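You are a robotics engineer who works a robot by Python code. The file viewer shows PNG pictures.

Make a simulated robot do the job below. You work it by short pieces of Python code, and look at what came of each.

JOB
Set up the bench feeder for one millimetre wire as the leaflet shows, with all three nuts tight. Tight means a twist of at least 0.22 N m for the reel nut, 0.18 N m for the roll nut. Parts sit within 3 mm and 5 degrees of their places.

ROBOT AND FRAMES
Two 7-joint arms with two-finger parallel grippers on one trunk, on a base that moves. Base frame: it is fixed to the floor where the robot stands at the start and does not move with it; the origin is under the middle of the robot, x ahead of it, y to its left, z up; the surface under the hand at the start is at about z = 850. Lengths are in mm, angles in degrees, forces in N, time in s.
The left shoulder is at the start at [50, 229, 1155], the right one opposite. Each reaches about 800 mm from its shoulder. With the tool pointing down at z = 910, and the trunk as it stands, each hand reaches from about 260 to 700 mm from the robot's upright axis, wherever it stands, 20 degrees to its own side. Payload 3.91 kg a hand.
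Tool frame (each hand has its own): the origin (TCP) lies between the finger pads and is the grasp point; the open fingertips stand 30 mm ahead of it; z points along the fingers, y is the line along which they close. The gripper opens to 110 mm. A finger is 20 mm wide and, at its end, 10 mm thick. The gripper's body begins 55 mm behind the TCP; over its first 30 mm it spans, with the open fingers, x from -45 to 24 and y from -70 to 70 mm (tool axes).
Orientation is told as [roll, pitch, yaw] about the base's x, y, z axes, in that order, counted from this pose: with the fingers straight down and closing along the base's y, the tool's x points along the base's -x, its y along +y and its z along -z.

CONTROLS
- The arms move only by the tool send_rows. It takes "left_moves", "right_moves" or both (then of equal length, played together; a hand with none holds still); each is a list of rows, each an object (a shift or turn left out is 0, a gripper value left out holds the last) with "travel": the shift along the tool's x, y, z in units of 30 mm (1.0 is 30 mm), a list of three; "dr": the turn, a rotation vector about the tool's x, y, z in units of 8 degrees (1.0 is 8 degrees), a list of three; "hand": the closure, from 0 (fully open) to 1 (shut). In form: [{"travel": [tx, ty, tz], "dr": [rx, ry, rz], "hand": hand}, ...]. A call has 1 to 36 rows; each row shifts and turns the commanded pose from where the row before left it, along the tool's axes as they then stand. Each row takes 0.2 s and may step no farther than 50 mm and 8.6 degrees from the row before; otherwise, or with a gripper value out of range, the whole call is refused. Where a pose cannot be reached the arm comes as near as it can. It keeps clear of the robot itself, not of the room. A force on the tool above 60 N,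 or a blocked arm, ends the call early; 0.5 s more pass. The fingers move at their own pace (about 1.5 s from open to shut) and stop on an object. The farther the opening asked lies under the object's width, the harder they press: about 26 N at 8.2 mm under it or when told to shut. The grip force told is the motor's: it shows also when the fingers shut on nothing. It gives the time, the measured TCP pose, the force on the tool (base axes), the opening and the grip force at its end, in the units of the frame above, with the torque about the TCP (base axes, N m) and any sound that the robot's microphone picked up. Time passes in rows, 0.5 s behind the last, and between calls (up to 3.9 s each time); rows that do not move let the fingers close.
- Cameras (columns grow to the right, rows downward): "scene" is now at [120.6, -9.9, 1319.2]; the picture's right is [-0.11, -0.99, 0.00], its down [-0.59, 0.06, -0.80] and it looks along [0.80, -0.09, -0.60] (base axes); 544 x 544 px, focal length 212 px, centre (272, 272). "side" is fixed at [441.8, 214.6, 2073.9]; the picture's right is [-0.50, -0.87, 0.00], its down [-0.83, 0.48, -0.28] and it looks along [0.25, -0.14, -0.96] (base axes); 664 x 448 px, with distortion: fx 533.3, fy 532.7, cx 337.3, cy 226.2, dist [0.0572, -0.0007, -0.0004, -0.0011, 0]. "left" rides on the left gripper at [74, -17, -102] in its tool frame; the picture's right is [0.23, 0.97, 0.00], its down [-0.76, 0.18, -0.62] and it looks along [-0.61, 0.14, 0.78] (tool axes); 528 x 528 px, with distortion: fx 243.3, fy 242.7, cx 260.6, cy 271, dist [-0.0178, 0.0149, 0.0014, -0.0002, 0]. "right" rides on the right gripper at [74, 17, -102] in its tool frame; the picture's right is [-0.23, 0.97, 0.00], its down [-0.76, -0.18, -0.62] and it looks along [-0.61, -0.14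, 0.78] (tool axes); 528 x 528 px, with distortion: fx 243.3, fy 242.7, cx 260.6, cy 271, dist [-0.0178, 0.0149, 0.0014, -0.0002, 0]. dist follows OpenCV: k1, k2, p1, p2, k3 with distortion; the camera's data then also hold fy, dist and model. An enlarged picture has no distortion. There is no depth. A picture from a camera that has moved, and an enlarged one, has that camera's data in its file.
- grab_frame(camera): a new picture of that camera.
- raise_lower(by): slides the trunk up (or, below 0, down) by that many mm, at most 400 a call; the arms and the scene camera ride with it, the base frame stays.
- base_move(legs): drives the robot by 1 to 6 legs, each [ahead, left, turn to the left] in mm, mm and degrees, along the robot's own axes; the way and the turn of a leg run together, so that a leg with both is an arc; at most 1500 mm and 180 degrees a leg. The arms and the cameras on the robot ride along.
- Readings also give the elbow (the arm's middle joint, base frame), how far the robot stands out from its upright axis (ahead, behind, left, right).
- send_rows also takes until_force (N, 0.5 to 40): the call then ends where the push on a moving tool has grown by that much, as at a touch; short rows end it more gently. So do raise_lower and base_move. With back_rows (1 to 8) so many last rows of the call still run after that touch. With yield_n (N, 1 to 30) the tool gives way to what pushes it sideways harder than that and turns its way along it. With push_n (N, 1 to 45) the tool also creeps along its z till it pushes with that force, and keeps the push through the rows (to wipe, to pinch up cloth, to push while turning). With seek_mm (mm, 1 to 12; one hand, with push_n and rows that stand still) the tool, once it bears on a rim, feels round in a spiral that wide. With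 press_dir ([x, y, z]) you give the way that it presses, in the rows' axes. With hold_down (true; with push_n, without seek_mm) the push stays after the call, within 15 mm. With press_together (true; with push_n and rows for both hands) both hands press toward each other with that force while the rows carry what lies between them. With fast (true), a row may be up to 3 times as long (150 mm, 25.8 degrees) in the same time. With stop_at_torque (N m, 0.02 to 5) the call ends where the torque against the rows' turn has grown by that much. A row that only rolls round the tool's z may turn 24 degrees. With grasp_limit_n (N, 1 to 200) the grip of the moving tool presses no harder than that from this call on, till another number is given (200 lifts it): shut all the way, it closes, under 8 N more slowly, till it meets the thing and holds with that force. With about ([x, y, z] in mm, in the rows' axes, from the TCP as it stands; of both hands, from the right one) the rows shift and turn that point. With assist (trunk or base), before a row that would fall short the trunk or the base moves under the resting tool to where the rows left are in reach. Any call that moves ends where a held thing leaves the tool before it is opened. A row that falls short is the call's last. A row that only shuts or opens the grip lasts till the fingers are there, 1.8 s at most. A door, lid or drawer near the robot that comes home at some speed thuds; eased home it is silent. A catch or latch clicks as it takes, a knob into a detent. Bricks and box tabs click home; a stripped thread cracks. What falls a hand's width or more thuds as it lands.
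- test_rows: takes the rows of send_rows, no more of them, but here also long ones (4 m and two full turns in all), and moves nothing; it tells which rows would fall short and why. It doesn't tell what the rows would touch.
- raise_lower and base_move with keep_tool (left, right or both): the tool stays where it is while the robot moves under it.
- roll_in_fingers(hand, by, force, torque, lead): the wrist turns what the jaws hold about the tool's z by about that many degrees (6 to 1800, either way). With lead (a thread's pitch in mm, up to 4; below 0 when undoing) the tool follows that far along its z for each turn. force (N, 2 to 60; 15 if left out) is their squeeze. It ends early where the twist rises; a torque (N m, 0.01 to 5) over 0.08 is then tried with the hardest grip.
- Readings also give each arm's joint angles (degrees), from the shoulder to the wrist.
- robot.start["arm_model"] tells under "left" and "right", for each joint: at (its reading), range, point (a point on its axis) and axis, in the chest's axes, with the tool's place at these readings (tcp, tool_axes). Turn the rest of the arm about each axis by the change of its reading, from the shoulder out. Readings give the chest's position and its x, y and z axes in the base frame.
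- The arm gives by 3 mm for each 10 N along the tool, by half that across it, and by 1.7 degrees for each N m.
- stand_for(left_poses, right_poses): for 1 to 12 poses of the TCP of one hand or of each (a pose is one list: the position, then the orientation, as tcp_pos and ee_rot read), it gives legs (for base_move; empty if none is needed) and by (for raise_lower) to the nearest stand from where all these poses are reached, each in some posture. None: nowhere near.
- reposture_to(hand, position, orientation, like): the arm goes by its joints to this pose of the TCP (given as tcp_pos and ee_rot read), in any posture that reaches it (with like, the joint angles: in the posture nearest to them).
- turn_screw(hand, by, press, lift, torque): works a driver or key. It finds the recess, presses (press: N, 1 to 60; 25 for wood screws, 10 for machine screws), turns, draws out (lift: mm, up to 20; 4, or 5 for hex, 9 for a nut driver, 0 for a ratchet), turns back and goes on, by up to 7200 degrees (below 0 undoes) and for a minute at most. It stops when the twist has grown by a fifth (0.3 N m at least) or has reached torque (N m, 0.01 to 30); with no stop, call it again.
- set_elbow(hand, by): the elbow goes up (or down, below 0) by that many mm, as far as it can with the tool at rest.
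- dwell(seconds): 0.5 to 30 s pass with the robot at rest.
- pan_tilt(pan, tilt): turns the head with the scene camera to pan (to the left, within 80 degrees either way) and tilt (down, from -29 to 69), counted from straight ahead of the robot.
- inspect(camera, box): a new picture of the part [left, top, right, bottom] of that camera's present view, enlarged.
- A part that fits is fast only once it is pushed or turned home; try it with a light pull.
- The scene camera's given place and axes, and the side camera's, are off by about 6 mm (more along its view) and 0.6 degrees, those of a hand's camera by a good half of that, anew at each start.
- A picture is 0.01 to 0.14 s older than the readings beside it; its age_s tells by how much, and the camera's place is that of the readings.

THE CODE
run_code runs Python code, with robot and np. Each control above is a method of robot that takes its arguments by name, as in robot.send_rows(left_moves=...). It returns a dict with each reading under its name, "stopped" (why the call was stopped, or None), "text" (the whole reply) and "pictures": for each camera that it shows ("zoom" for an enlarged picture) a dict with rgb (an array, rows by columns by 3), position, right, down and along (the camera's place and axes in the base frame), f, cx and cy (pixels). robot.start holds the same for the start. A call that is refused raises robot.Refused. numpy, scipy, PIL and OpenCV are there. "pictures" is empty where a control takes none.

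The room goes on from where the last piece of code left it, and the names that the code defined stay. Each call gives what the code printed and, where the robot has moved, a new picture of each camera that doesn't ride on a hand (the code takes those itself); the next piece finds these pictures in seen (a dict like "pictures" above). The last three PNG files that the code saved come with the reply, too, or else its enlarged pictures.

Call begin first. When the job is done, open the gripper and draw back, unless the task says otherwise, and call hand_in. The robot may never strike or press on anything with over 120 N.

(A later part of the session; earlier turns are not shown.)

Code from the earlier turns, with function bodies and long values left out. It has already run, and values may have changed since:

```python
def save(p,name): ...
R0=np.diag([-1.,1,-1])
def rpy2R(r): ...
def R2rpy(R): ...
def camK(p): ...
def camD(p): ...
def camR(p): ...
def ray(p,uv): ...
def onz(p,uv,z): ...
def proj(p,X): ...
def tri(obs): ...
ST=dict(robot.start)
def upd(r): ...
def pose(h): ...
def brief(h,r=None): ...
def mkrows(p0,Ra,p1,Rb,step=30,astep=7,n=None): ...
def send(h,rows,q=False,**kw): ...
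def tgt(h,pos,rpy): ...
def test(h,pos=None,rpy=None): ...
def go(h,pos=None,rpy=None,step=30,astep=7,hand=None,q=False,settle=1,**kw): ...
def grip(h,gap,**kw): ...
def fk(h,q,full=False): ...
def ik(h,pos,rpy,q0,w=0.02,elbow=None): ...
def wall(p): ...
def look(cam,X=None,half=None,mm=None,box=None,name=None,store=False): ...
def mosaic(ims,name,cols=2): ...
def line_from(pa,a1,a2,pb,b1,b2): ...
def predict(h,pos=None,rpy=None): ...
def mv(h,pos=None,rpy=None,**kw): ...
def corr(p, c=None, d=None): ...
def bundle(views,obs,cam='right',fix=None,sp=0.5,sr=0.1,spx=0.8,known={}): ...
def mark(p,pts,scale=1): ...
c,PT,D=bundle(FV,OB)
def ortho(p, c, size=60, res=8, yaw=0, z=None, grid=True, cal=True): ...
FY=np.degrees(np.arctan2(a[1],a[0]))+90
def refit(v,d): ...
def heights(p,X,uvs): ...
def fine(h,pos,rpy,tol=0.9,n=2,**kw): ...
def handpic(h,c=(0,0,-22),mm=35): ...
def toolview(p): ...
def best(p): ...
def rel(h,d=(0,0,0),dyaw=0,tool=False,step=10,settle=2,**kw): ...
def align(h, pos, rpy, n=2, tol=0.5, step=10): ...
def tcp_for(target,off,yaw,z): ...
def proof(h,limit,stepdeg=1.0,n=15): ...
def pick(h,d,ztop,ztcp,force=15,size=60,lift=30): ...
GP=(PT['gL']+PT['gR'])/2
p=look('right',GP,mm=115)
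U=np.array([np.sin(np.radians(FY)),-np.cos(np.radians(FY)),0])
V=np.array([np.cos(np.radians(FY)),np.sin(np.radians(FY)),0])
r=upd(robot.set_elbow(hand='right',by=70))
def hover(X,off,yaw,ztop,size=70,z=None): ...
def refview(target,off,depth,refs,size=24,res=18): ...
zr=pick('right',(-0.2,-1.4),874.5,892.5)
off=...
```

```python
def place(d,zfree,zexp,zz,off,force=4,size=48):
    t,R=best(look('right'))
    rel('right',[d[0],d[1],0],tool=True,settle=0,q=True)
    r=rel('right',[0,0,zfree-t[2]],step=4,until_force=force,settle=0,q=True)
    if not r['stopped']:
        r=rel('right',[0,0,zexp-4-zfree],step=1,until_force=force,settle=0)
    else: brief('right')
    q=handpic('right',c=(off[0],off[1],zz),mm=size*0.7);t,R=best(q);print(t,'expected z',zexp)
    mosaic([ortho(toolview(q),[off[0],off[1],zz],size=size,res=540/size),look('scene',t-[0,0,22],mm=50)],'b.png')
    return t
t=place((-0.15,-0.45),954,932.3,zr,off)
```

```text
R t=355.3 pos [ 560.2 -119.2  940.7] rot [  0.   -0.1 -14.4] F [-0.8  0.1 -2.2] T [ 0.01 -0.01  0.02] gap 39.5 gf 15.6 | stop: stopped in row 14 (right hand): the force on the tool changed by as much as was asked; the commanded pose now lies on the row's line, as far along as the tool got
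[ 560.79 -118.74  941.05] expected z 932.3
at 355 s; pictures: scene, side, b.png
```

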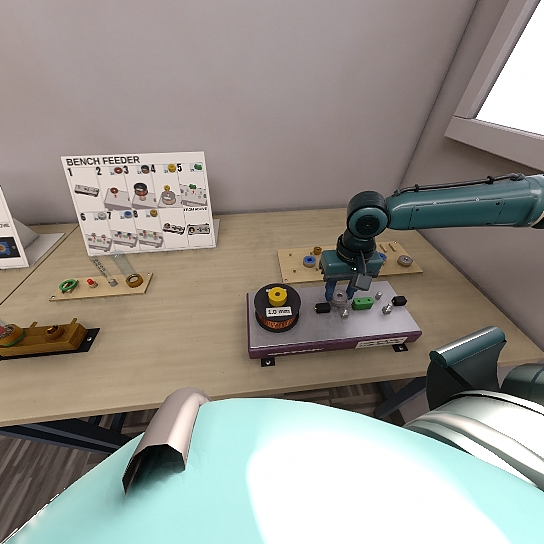

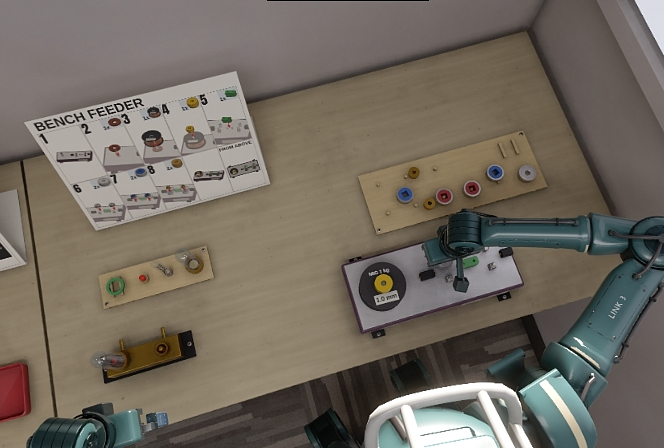

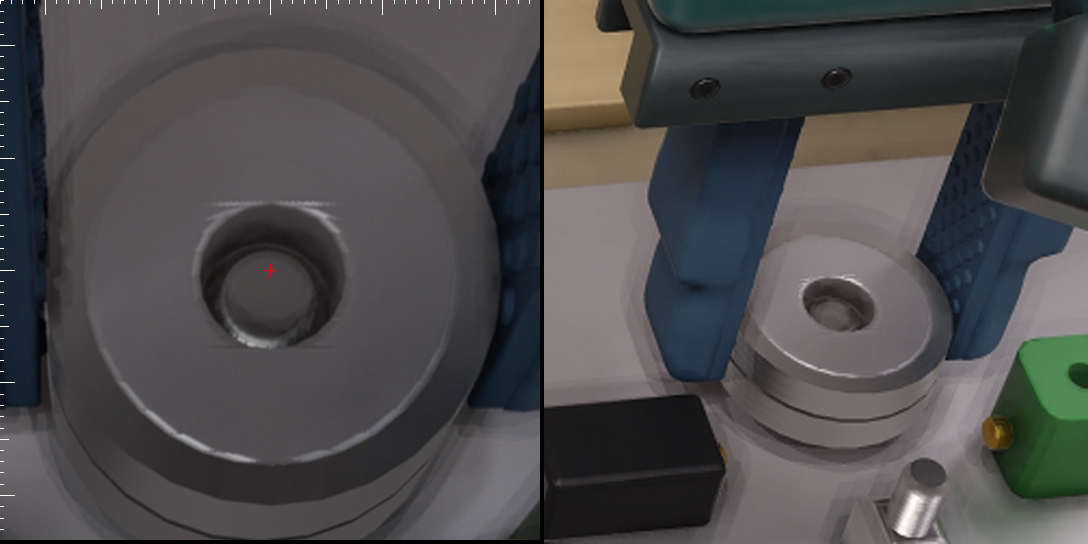

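```python
for i in range(12):
    r=rel('right',[0,0,-0.6],settle=2,q=True)
    F=np.array(ST['right_mean force']) if 'right_mean force' in r else np.array(ST['right_wrist_force'])
    print(ST['right_tcp_pos'],F,ST['right_wrist_torque'],[l for l in r['text'].split('\n') if 'sound' in l])
    if F[2]>4: break
q=handpic('right',c=(off[0],off[1],zr),mm=50);t,R=best(q);print(t)
mosaic([q,look('scene',t-[0,0,22],mm=50)],'b.png')
```

```text
[560.3, -119.0, 940.3] [ 1.35 -2.61 -0.93] [-0.09, -0.05, 0.01] []
[560.3, -119.0, 940.3] [ 1.54 -2.41 -0.79] [-0.04, -0.04, -0.03] []
[560.1, -117.7, 939.6] [ 1.99 -1.47  0.06] [-0.02, -0.05, 0.04] []
[560.1, -117.7, 939.5] [ 2.45 -1.    0.24] [-0.05, -0.03, 0.02] []
[560.7, -118.7, 937.2] [ 2.12 -1.26 -0.09] [-0.04, -0.09, 0.0] []
[560.7, -118.7, 937.2] [ 2.38 -1.3  -0.43] [-0.01, -0.08, 0.01] []
[561.0, -119.1, 936.7] [ 2.68 -0.41 -0.84] [-0.02, -0.07, 0.0] []
[561.0, -119.2, 936.2] [ 0.73 -0.29 -1.44] [0.02, -0.05, 0.05] []
[559.6, -119.6, 934.9] [-0.41  0.28 -1.18] [0.01, 0.0, 0.01] []
[560.6, -118.3, 934.8] [ 0.02 -0.21 -1.15] [0.01, 0.0, 0.04] []
[560.7, -118.4, 934.3] [ 0.09 -0.22 -1.52] [0.0, 0.0, 0.03] []
[560.3, -118.8, 934.0] [ 0.9  -1.98 -0.7 ] [-0.04, -0.02, -0.01] []
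[ 560.41 -118.53  933.79]
at 364 s; pictures: scene, side, b.png
```

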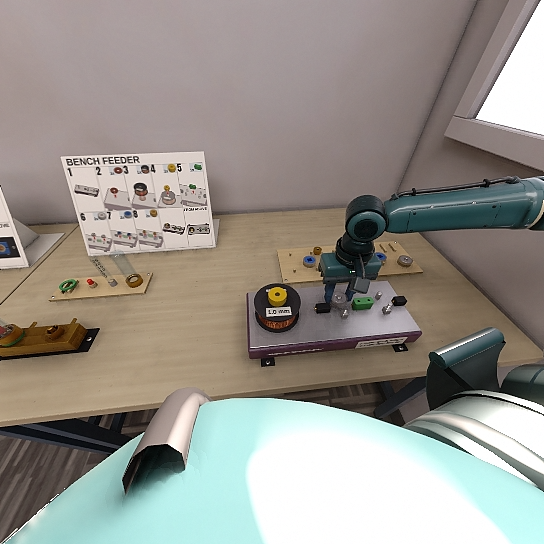

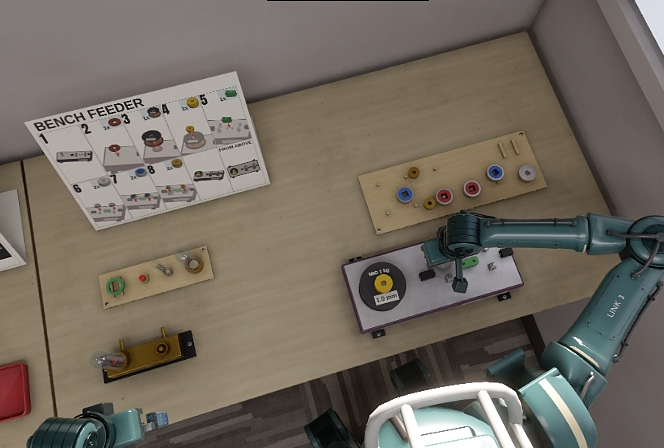

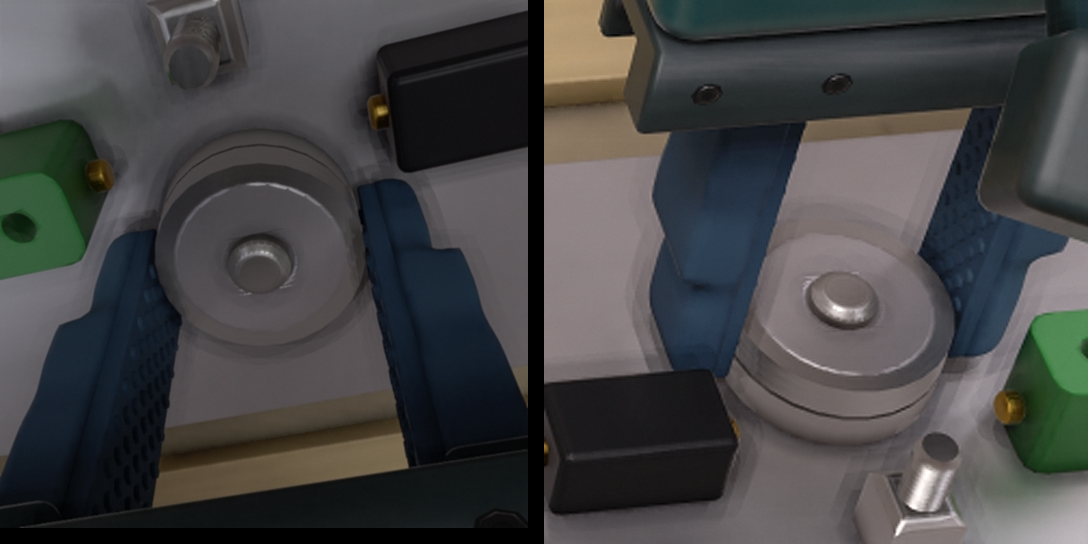

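```python
def seat(f=5,n=5):
    r=send('right',[{}]*n,push_n=f,q=True);t,R=best(look('right'));print('seat',t,ST['right_mean force'],[l for l in r['text'].split('\n') if 'sound' in l]);return t
t=seat()
if t[2]<934:
    grip('right',47)
    rel('right',[0,0,55],step=8)
    s=look('scene',PT['pinL'],mm=50,name='c.png')
    mv('right',[620,-250,1000],[0,0,FY],hand=1-50/110)
    print(predict('right',tcp_for(PT['greyR'],(-3.5,0),FY,916),[0,0,FY]))
    t=hover(PT['greyR'],(-3.5,0),FY,874.3)
```

```text
seat [ 559.93 -118.41  933.45] [1.06, -2.21, 3.49] []
R t=366.3 pos [ 560.7 -118.9  933.8] rot [  0.   -0.1 -14.3] F [-0.3 -0.2 -0.3] T [ 0.02  0.02 -0.01] gap 46.7 gf 0.1 | stop: None
R t=368.2 pos [ 559.5 -116.7  988.5] rot [  0.   -0.1 -14.3] F [-0.6 -0.5  0.2] T [-0.02  0.02  0.  ] gap 46.7 gf 0.1 | stop: None
R t=369.8 pos [ 619.7 -249.7  999.6] rot [  0.    0.  -14.3] F [0.1 0.2 0.4] T [-0.03  0.03  0.02] gap 49.7 gf 0.0 | stop: None
(np.float64(140.06220589851932), np.float64(0.004260873374683262), array([ 105.49,   73.56, -122.51,   66.76,  101.22,  -75.68,    4.53]))
at [ 642.56 -423.12  916.81] [ -0.08  -0.07 -13.81]
[104.5, 74.0, -120.3, 67.0, 100.2, -76.6, 4.5] [355.6, -359.4, 1172.4] 147.4485436893204
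at 374 s; pictures: scene, side, c.png, a.png
```

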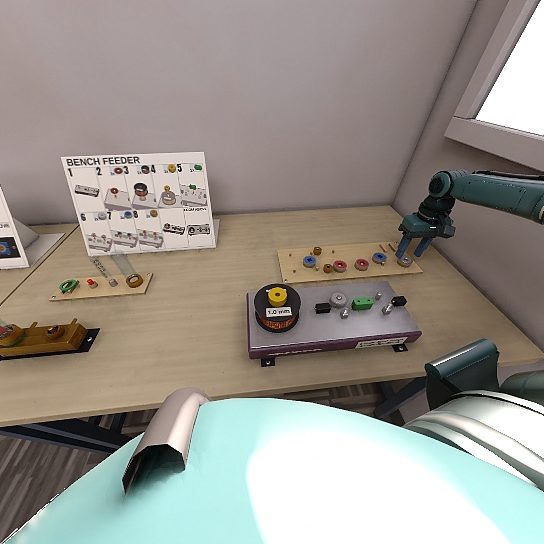

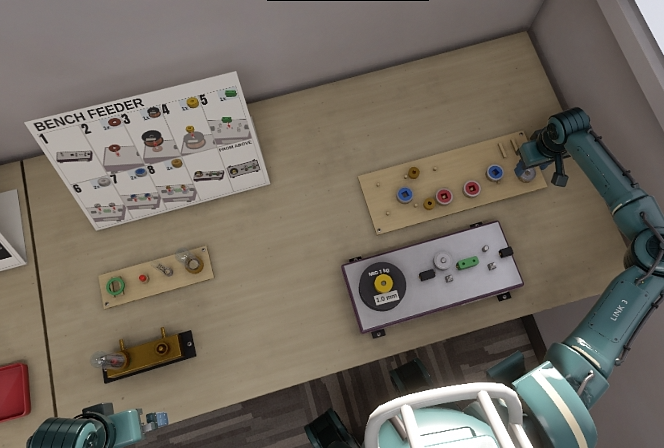

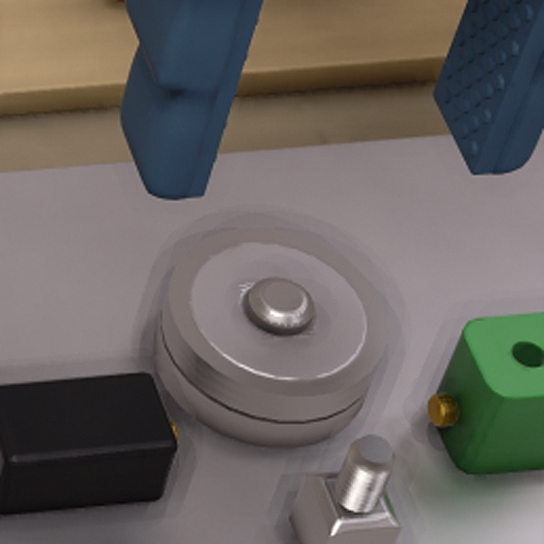

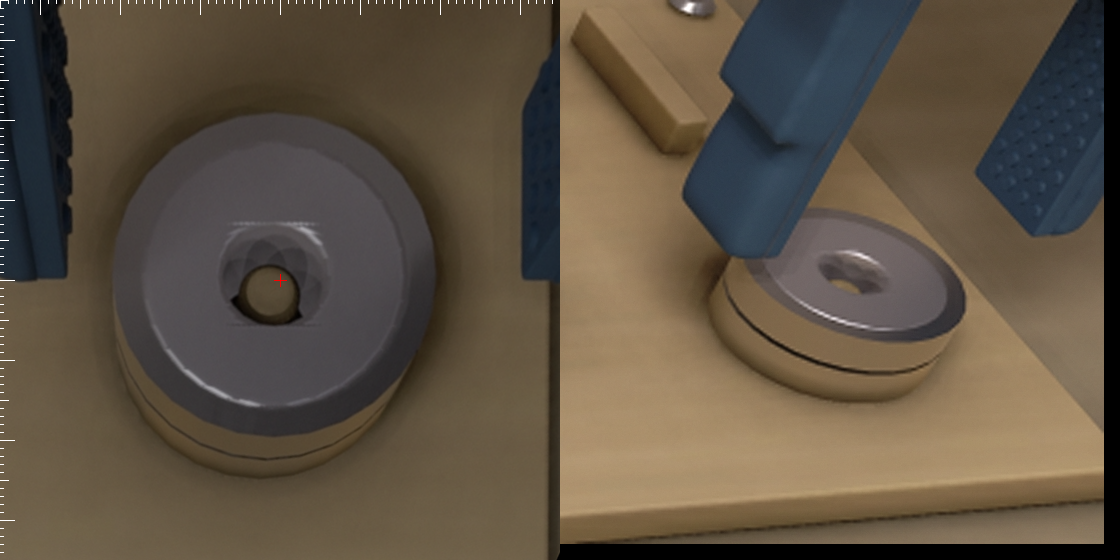

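```python
zr=pick('right',(0.6,0.7),874.5,892.5)
if zr is not None and 37<ST['right_finger_gap']<42:
    off=(-3.5,0)
    mv('right',[642,-415,985],[0,0,FY],step=20)
    mv('right',tcp_for(PT['pinR'],off,FY,985),[0,0,FY],step=25)
    t,R=align('right',tcp_for(PT['pinR'],off,FY,963),[0,0,FY],n=2)
    print(ST['right_joint angles'],ST['right_elbow'],wall(ST['right_elbow']))
    q=handpic('right',c=(-3.5,0,zr),mm=32)
    mosaic([ortho(toolview(q),[-3.5,0,zr],size=48,res=9)]+refview(PT['pinR'],off,33,[PT['studR'],PT['studL']]),'b.png',3)
```

```text
R t=376.3 pos [ 641.7 -421.9  892.2] rot [ -0.1   0.  -13.8] F [-0.8  0.4  0.3] T [ 0.03 -0.01  0.02] gap 49.7 gf 0.1 | stop: None
R t=377.9 pos [ 641.7 -421.9  892.4] rot [  0.    0.  -13.8] F [0.3 0.1 0.6] T [-0.01 -0.01 -0.01] gap 39.6 gf 15.8 | stop: None
[ 642.72 -421.43  891.16] -16.59980455978939
R t=379.7 pos [ 643.  -421.4  922.7] rot [ -0.1   0.  -13.8] F [-0.2 -0.1 -1.4] T [-0.04  0.   -0.02] gap 39.6 gf 15.6 | stop: None
R t=381.0 pos [ 641.7 -416.8  984.2] rot [ -0.1  -0.2 -14.3] F [-0.8  0.9 -1.1] T [0.01 0.01 0.04] gap 39.6 gf 15.3 | stop: None
R t=383.5 pos [ 534.6 -215.   986.7] rot [  0.4   0.1 -13.8] F [-0.4  0.  -1.7] T [0.04 0.   0.01] gap 39.6 gf 15.2 | stop: None
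at [ 536.01 -215.12  962.94] [ -0.2    0.03 -14.13]
[107.2, 89.0, -108.3, 124.5, 89.5, -89.1, 49.5] [279.9, -372.9, 1159.9] 116.3354368932039
hand at [ 536.01 -215.12  962.94] wanted [ 535.65 -216.    962.94] pose says shift (tool view) [-0.13 -0.94 -0.  ]
at 385 s; pictures: scene, side, a.png, b.png
```

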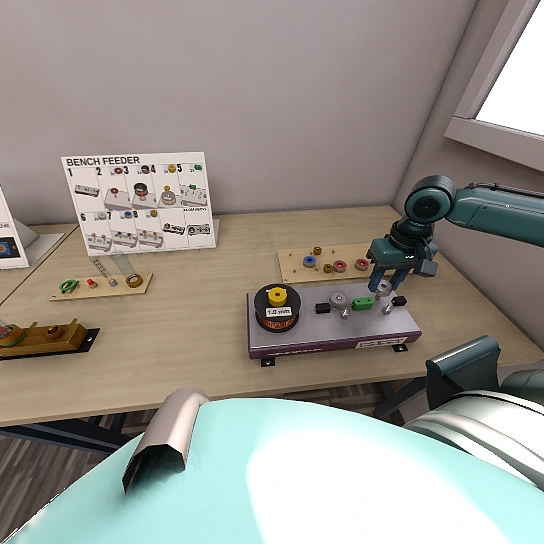

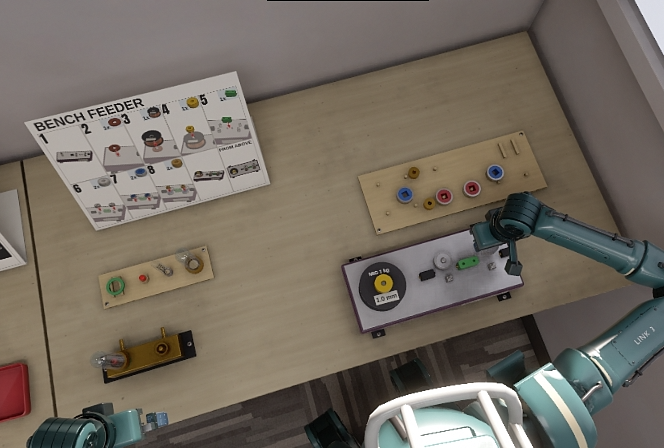

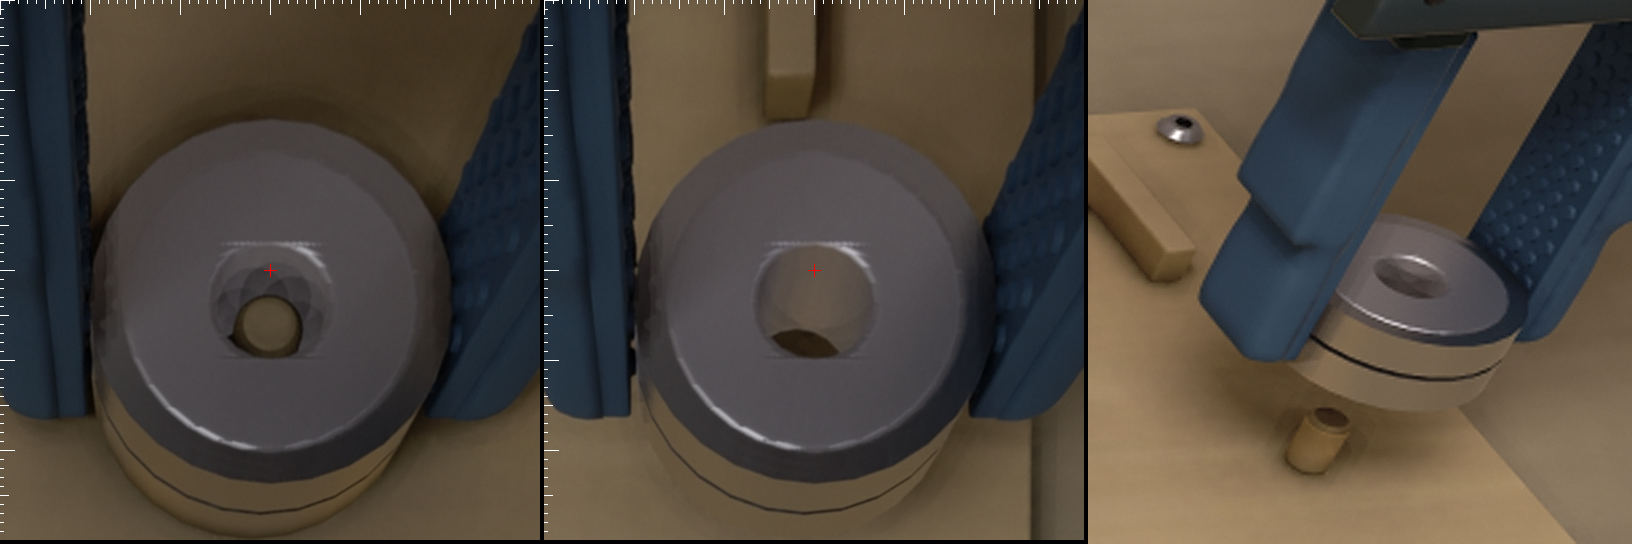

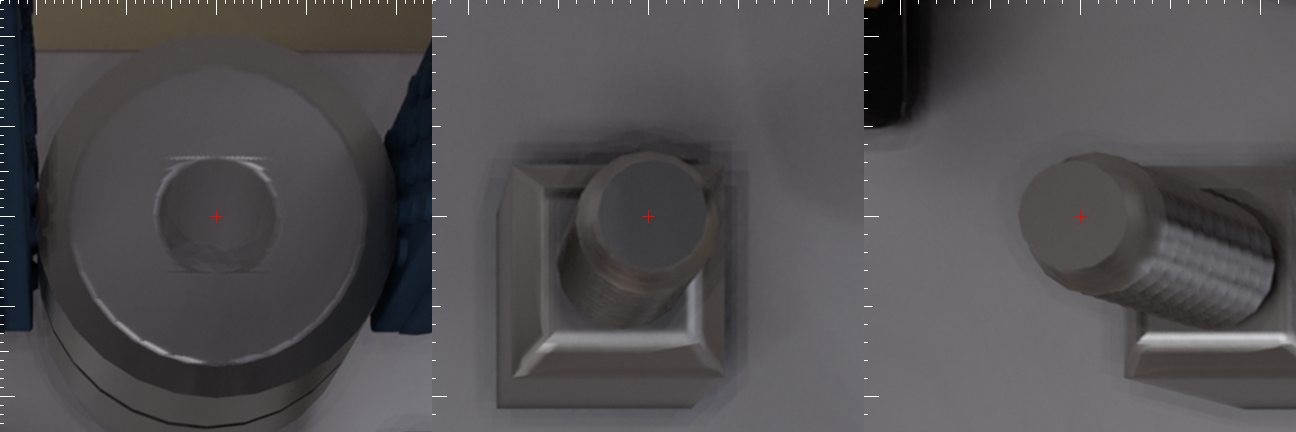

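```python
t=place((0.4,-0.2),955,932.8,zr,off,force=6)
if t[2]<945:
    t=seat()
```

```text
R t=392.5 pos [ 535.5 -215.7  933.2] rot [  0.    0.1 -14.3] F [-0.5  1.4  0.4] T [ 0.03 -0.03 -0.03] gap 39.6 gf 15.2 | stop: stopped in row 27 (right hand): the force on the tool changed by as much as was asked; the commanded pose now lies on the row's line, as far along as the tool got
[ 535.9  -216.01  932.75] expected z 932.8
seat [ 535.95 -216.04  932.73] [0.64, 2.63, 3.18] []
at 394 s; pictures: scene, side, b.png
```

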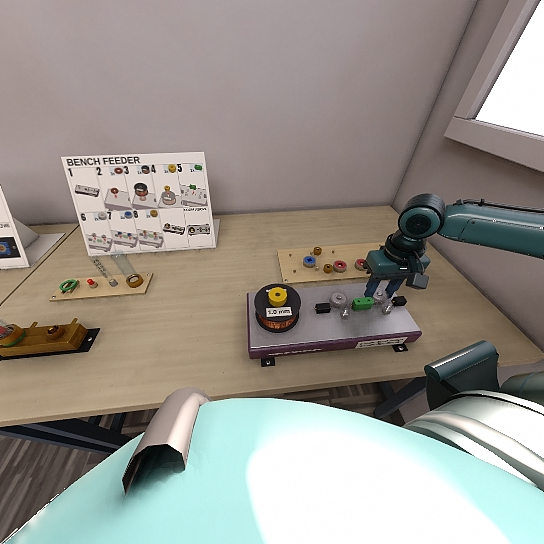

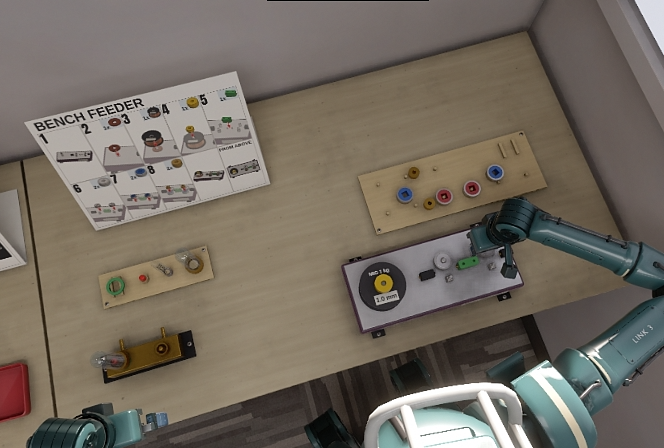

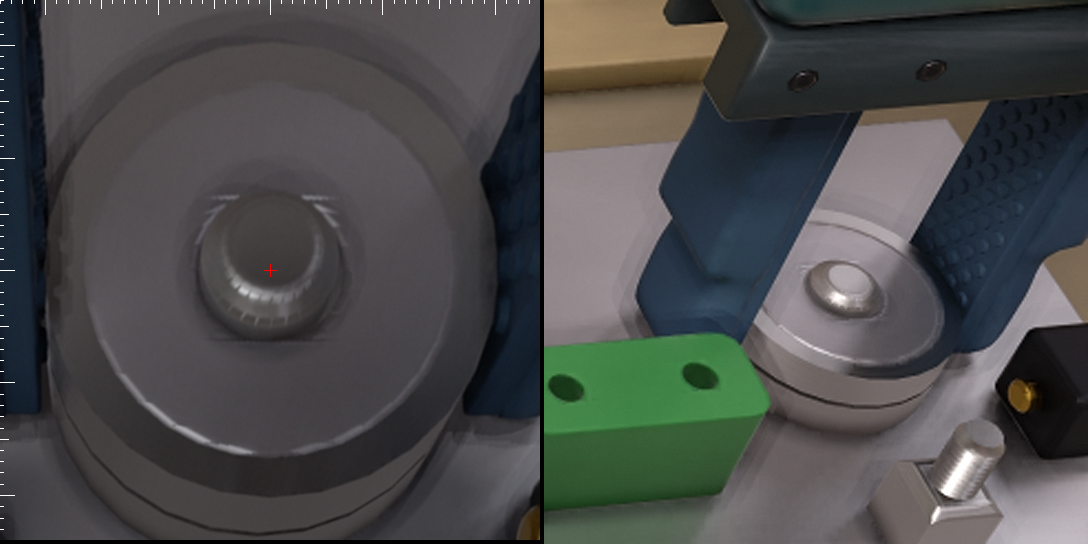

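```python
grip('right',47)
rel('right',[0,0,55],step=8)
s=look('scene',GP,mm=80,name='c.png')
mv('right',[650,-330,990],[0,0,FY+22],hand=1-50/110)
t=hover(PT['blueR'],(3.5,0),FY+22,875.2)
```

```text
R t=395.1 pos [ 535.6 -215.7  933.2] rot [  0.    0.1 -14.2] F [0.8 0.8 0.2] T [-0.02 -0.02  0.02] gap 46.5 gf 0.1 | stop: None
R t=397.0 pos [ 535.5 -216.1  986.3] rot [  0.    0.  -14.2] F [ 0.2  0.  -0.5] T [-0.02  0.02 -0.03] gap 46.5 gf 0.1 | stop: None
R t=398.6 pos [ 649.7 -331.5  989.6] rot [ 0.2 -0.1  8. ] F [1.4 0.9 1. ] T [ 0.02 -0.01  0.  ] gap 49.8 gf 0.1 | stop: None
at [ 674.   -357.02  917.88] [ 0.04 -0.13  7.88]
[94.9, 70.2, -106.3, 72.9, 95.1, -79.3, -6.0] [377.8, -349.6, 1161.9] 162.24368932038834
at 401 s; pictures: scene, side, c.png, a.png
```

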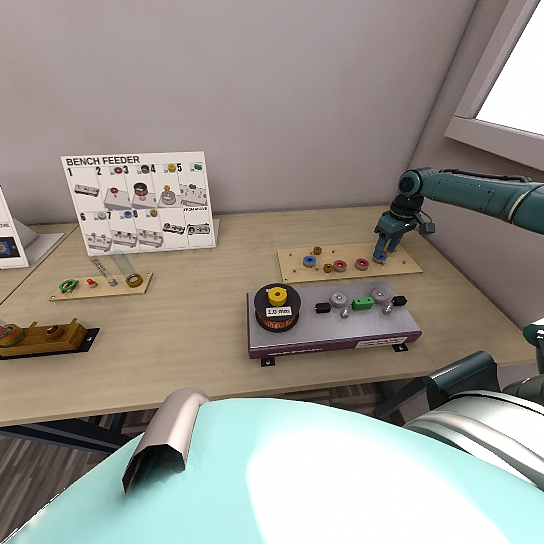

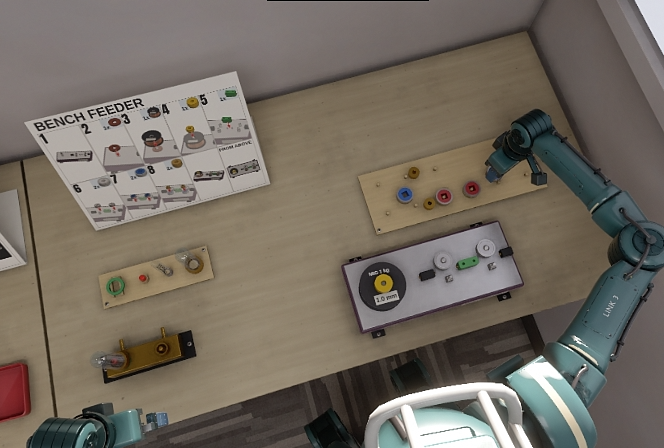

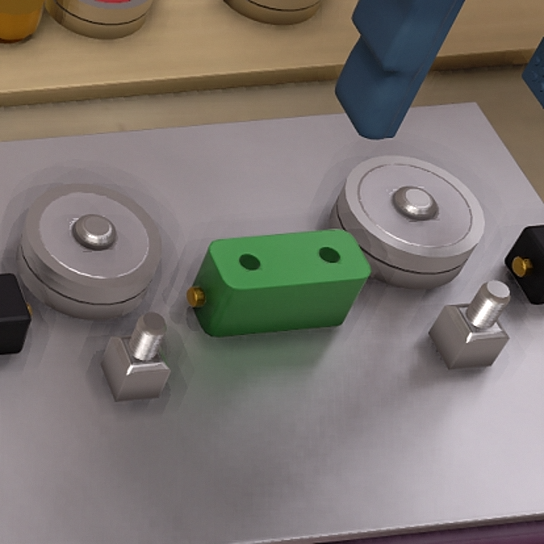

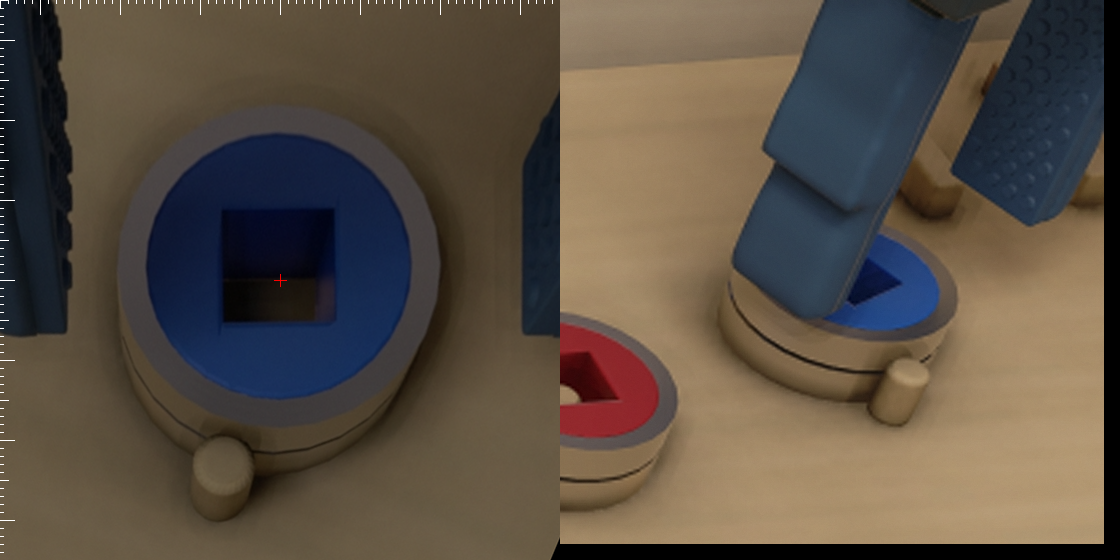

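```python
zr=pick('right',(1.6,0.2),875.0,892.5)
if zr is not None and 37<ST['right_finger_gap']<42:
    off=(3.5,0)
    mv('right',[670,-350,1000],[0,0,FY+22],step=20)
    mv('right',tcp_for(PT['studR'],off,FY,1000),[0,0,FY],step=25)
    t,R=align('right',tcp_for(PT['studR'],off,FY,1012),[0,0,FY],n=2)
    print(ST['right_joint angles'],ST['right_elbow'],wall(ST['right_elbow']))
    q=handpic('right',c=(3.5,0,zr),mm=32)
    mosaic([ortho(toolview(q),[3.5,0,zr],size=48,res=9)]+refview(PT['studR'],off,33,[PT['studR'],PT['studL']]),'b.png',3)
```

```text
R t=403.9 pos [ 675.1 -356.8  889.6] rot [0.1 0.  7.9] F [0.1 0.  0.3] T [-0.01  0.03  0.  ] gap 49.8 gf 0.1 | stop: None
R t=405.5 pos [ 674.9 -357.2  889.8] rot [0.1 0.  7.9] F [ 0.4 -0.2  0.2] T [0.01 0.02 0.  ] gap 39.6 gf 15.5 | stop: None
[ 675.15 -356.98  890.29] -15.213907970950231
R t=407.5 pos [ 675.2 -358.4  921.4] rot [0.1 0.  7.9] F [ 0.2  0.5 -1. ] T [ 0.01  0.   -0.01] gap 39.6 gf 15.3 | stop: None
R t=408.8 pos [ 669.  -349.6  999.8] rot [0.1 0.  7.9] F [ 0.5 -0.4 -1.5] T [ 0.01  0.04 -0.02] gap 39.6 gf 15.5 | stop: None
R t=411.5 pos [ 489.2 -204.2 1000.4] rot [ -0.5   0.2 -13.9] F [-0.2  1.1 -1. ] T [ 0.    0.   -0.01] gap 39.6 gf 15.8 | stop: None
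at [ 488.36 -205.27 1011.29] [  0.15   0.02 -13.77]
[103.7, 95.9, -92.3, 133.6, 97.0, -99.1, 52.0] [245.4, -371.4, 1151.8] 109.5854368932039
hand at [ 488.36 -205.27 1011.29] wanted [ 488.34 -204.43 1011.29] pose says shift (tool view) [-0.22  0.82 -0.  ]
at 413 s; pictures: scene, side, a.png, b.png
```

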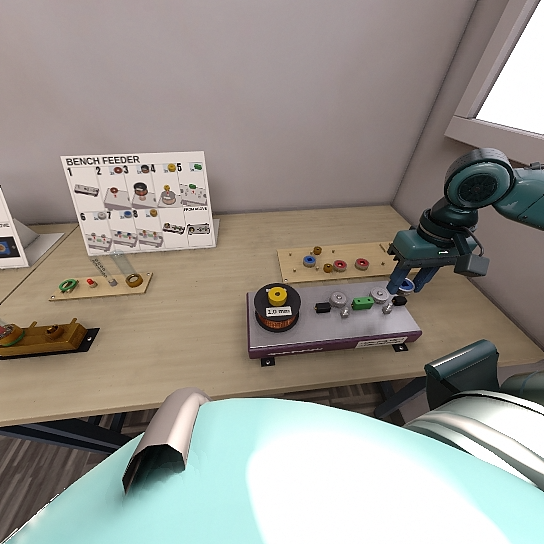

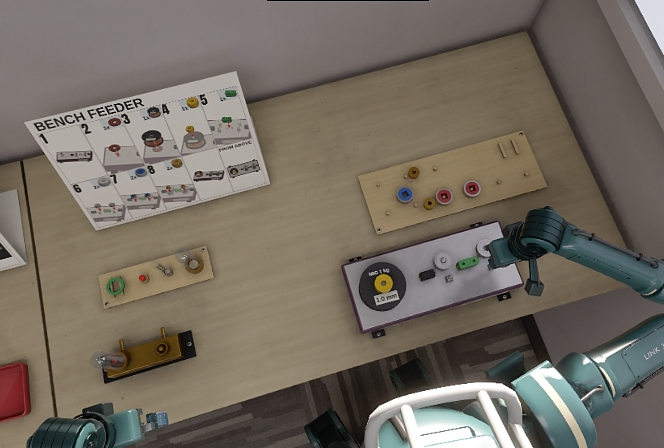

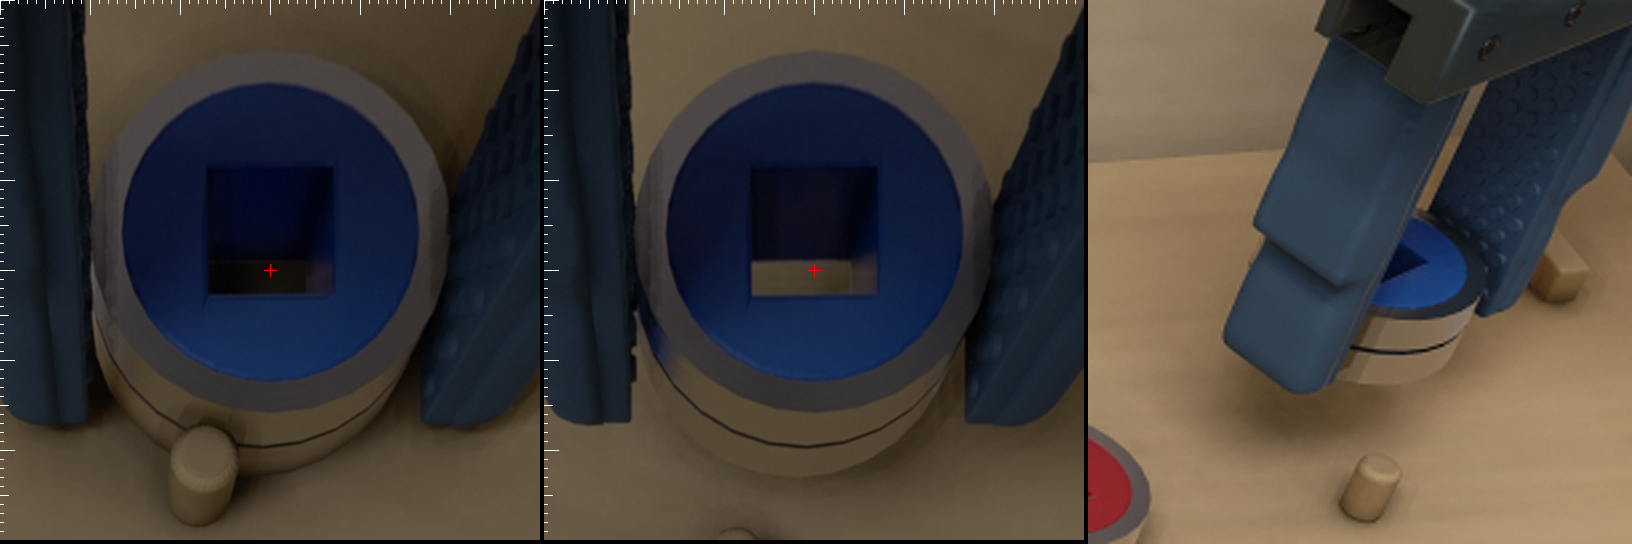

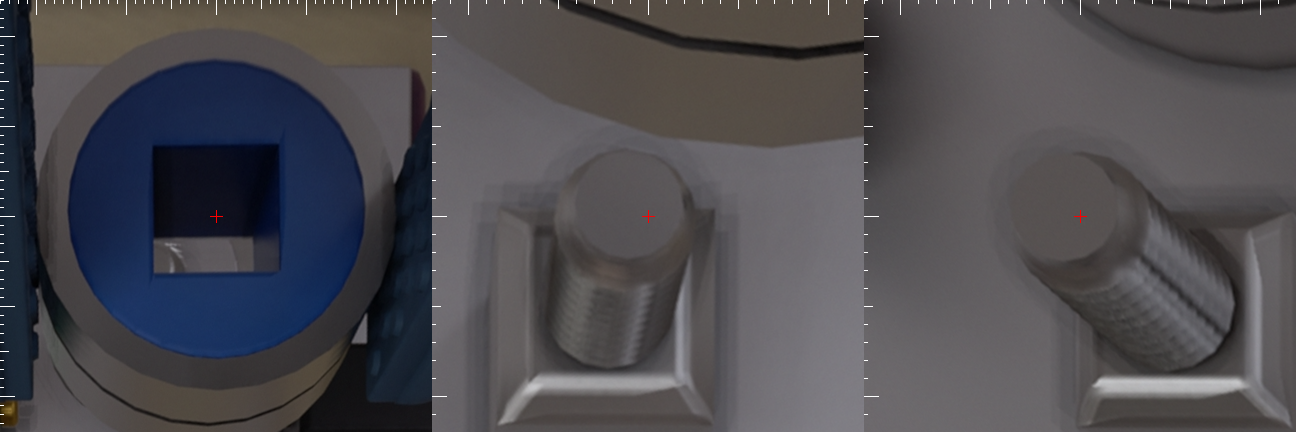

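```python
rel('right',[-0.2,1.1,0],tool=True,settle=0,q=True)
rel('right',[0,0,966-t[2]],step=8,q=True)
t,R=best(look('right'));print(t)
r=rel('right',[0,0,948-t[2]],step=3,until_force=4)
q=handpic('right',c=(3.5,0,zr),mm=18);t,R=best(q);print(t,R2rpy(R))
mosaic([ortho(toolview(q),[4.3,0,zr],size=24,res=18),ortho(toolview(q),[4.3,0,928.7-t[2]],size=24,res=18)]+refview(PT['studR'],(4.3,0),31,[PT['studL']]),'b.png',3)
```

```text
[ 487.61 -202.94  967.75]
R t=417.2 pos [ 487.5 -203.1  947.3] rot [  0.2   0.  -13.8] F [-0.5 -0.3 -2.1] T [ 0.   -0.03  0.03] gap 39.6 gf 15.9 | stop: None
[ 488.3  -202.19  947.4 ] [  0.15   0.01 -13.81]
hand at [ 488.3  -202.19  947.4 ] wanted [ 487.56 -204.23  947.4 ] pose says shift (tool view) [-0.24 -2.16  0.01]
at 417 s; pictures: scene, side, b.png
```

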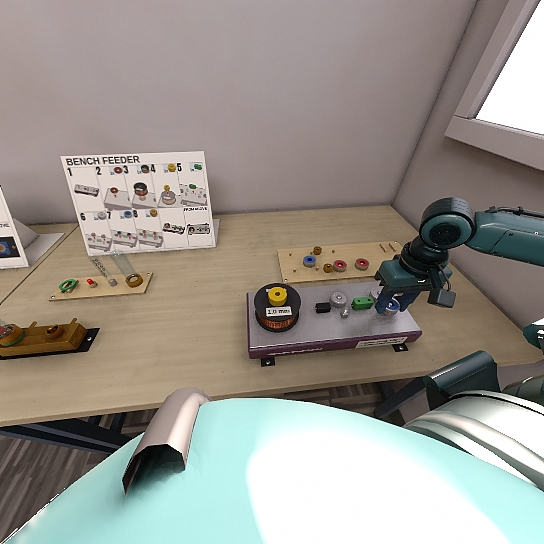

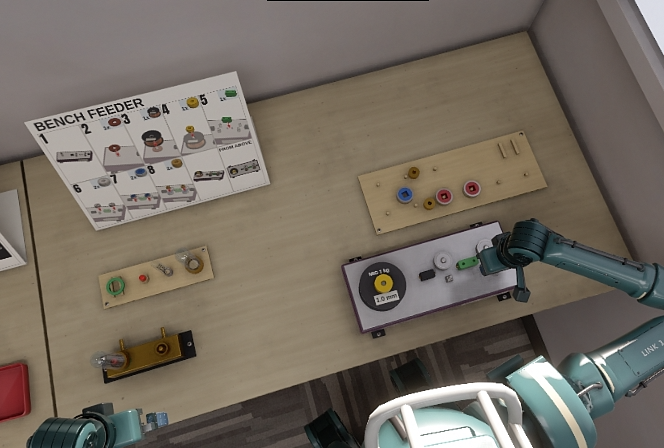

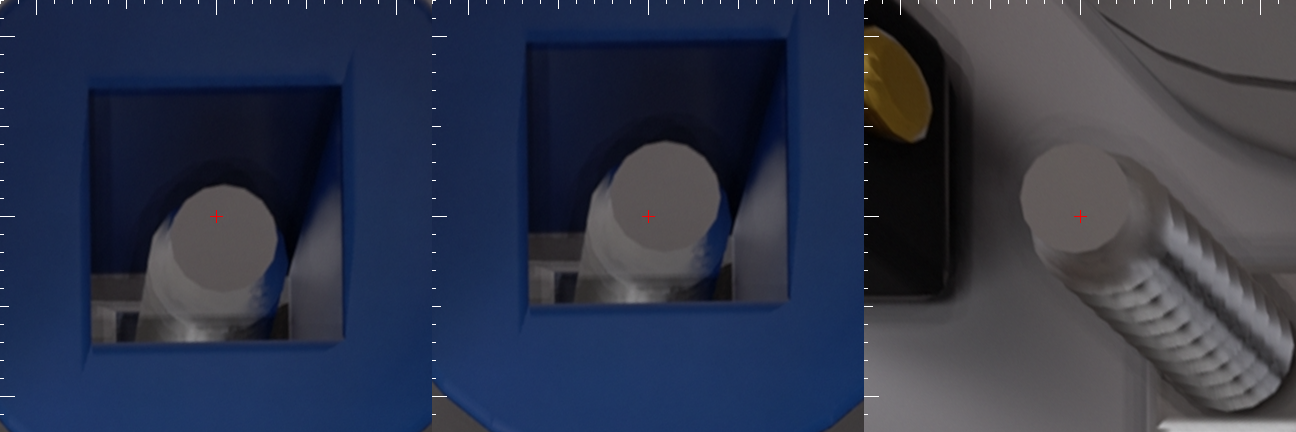

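```python
rel('right',[0.25,-0.75,0],tool=True,q=True)
r=rel('right',[0,0,-20],step=1,until_force=6,settle=0)
q=handpic('right',c=(3.5,0,zr),mm=33);t,R=best(q);print(t)
mosaic([ortho(toolview(q),[4.3,0,zr],size=48,res=11),look('scene',t-[0,0,22],mm=50)],'b.png')
```

```text
R t=422.1 pos [ 487.2 -203.7  933.3] rot [  0.2   0.  -13.8] F [-0.7 -0.5 -0.2] T [0.02 0.   0.  ] gap 39.6 gf 15.9 | stop: stopped in row 18 (right hand): the force on the tool changed by as much as was asked; the commanded pose now lies on the row's line, as far along as the tool got
[ 488.29 -203.82  932.57]
at 422 s; pictures: scene, side, b.png
```

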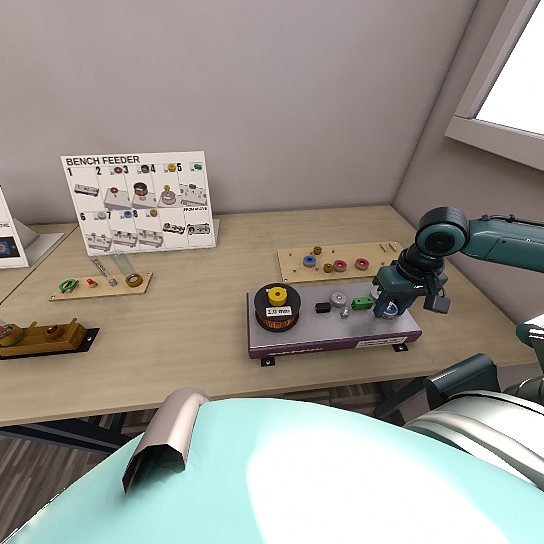

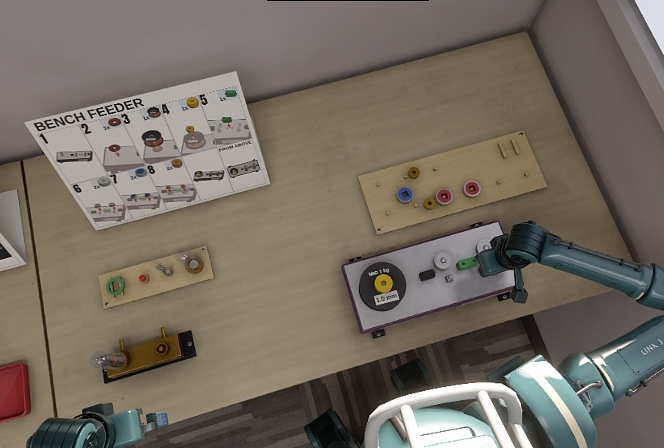

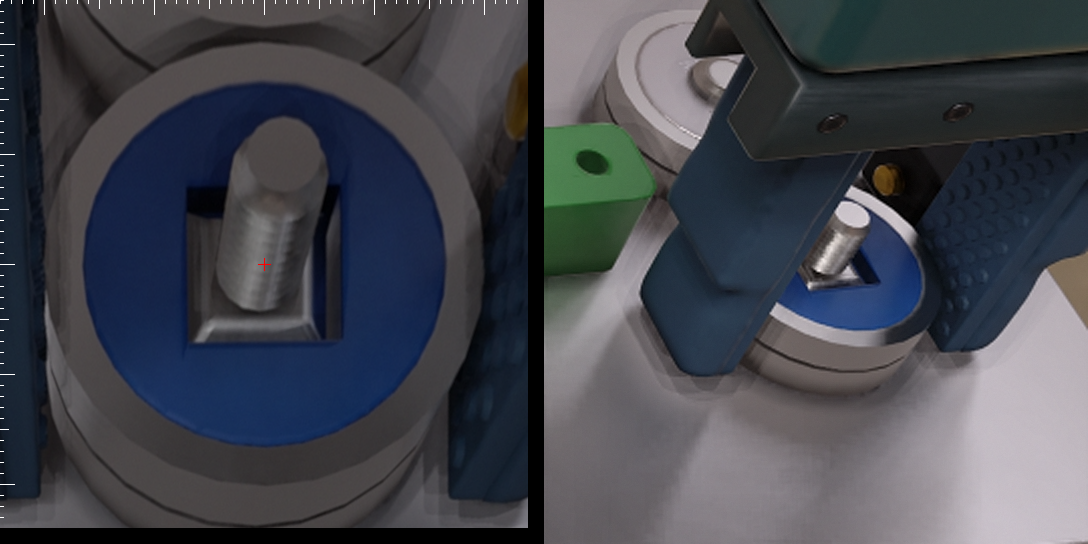

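```python
t=seat()
grip('right',47)
rel('right',[0,0,55],step=8)
s=look('scene',GP,mm=80,name='c.png')
mv('right',[700,-150,990],[0,0,FY+11],hand=1-50/110)
t=hover(PT['blueL'],(3.5,0),FY+11,875.0)
```

```text
seat [ 488.3  -203.76  932.58] [-0.11, 0.09, 2.54] []
R t=424.2 pos [ 486.9 -204.   929.2] rot [  0.2   0.  -13.8] F [ 0.6 -0.4 -0.4] T [-0.01  0.   -0.04] gap 46.5 gf 0.0 | stop: None
R t=426.1 pos [ 487.7 -205.2  985.2] rot [  0.2   0.  -13.8] F [ 0.3  0.1 -0.2] T [ 0.   -0.02  0.  ] gap 46.5 gf 0.1 | stop: None
R t=428.3 pos [ 698.7 -148.   990.1] rot [-0.2  0.2 -3.3] F [-0.4  0.1 -0.2] T [ 0.    0.01 -0.01] gap 49.9 gf 0.0 | stop: None
at [ 739.23 -137.77  915.33] [ 0.27  0.03 -2.82]
[87.9, 47.9, -96.2, 79.9, 90.3, -82.0, 34.8] [480.3, -279.9, 1147.6] 254.2946601941748
at 431 s; pictures: scene, side, c.png, a.png
```

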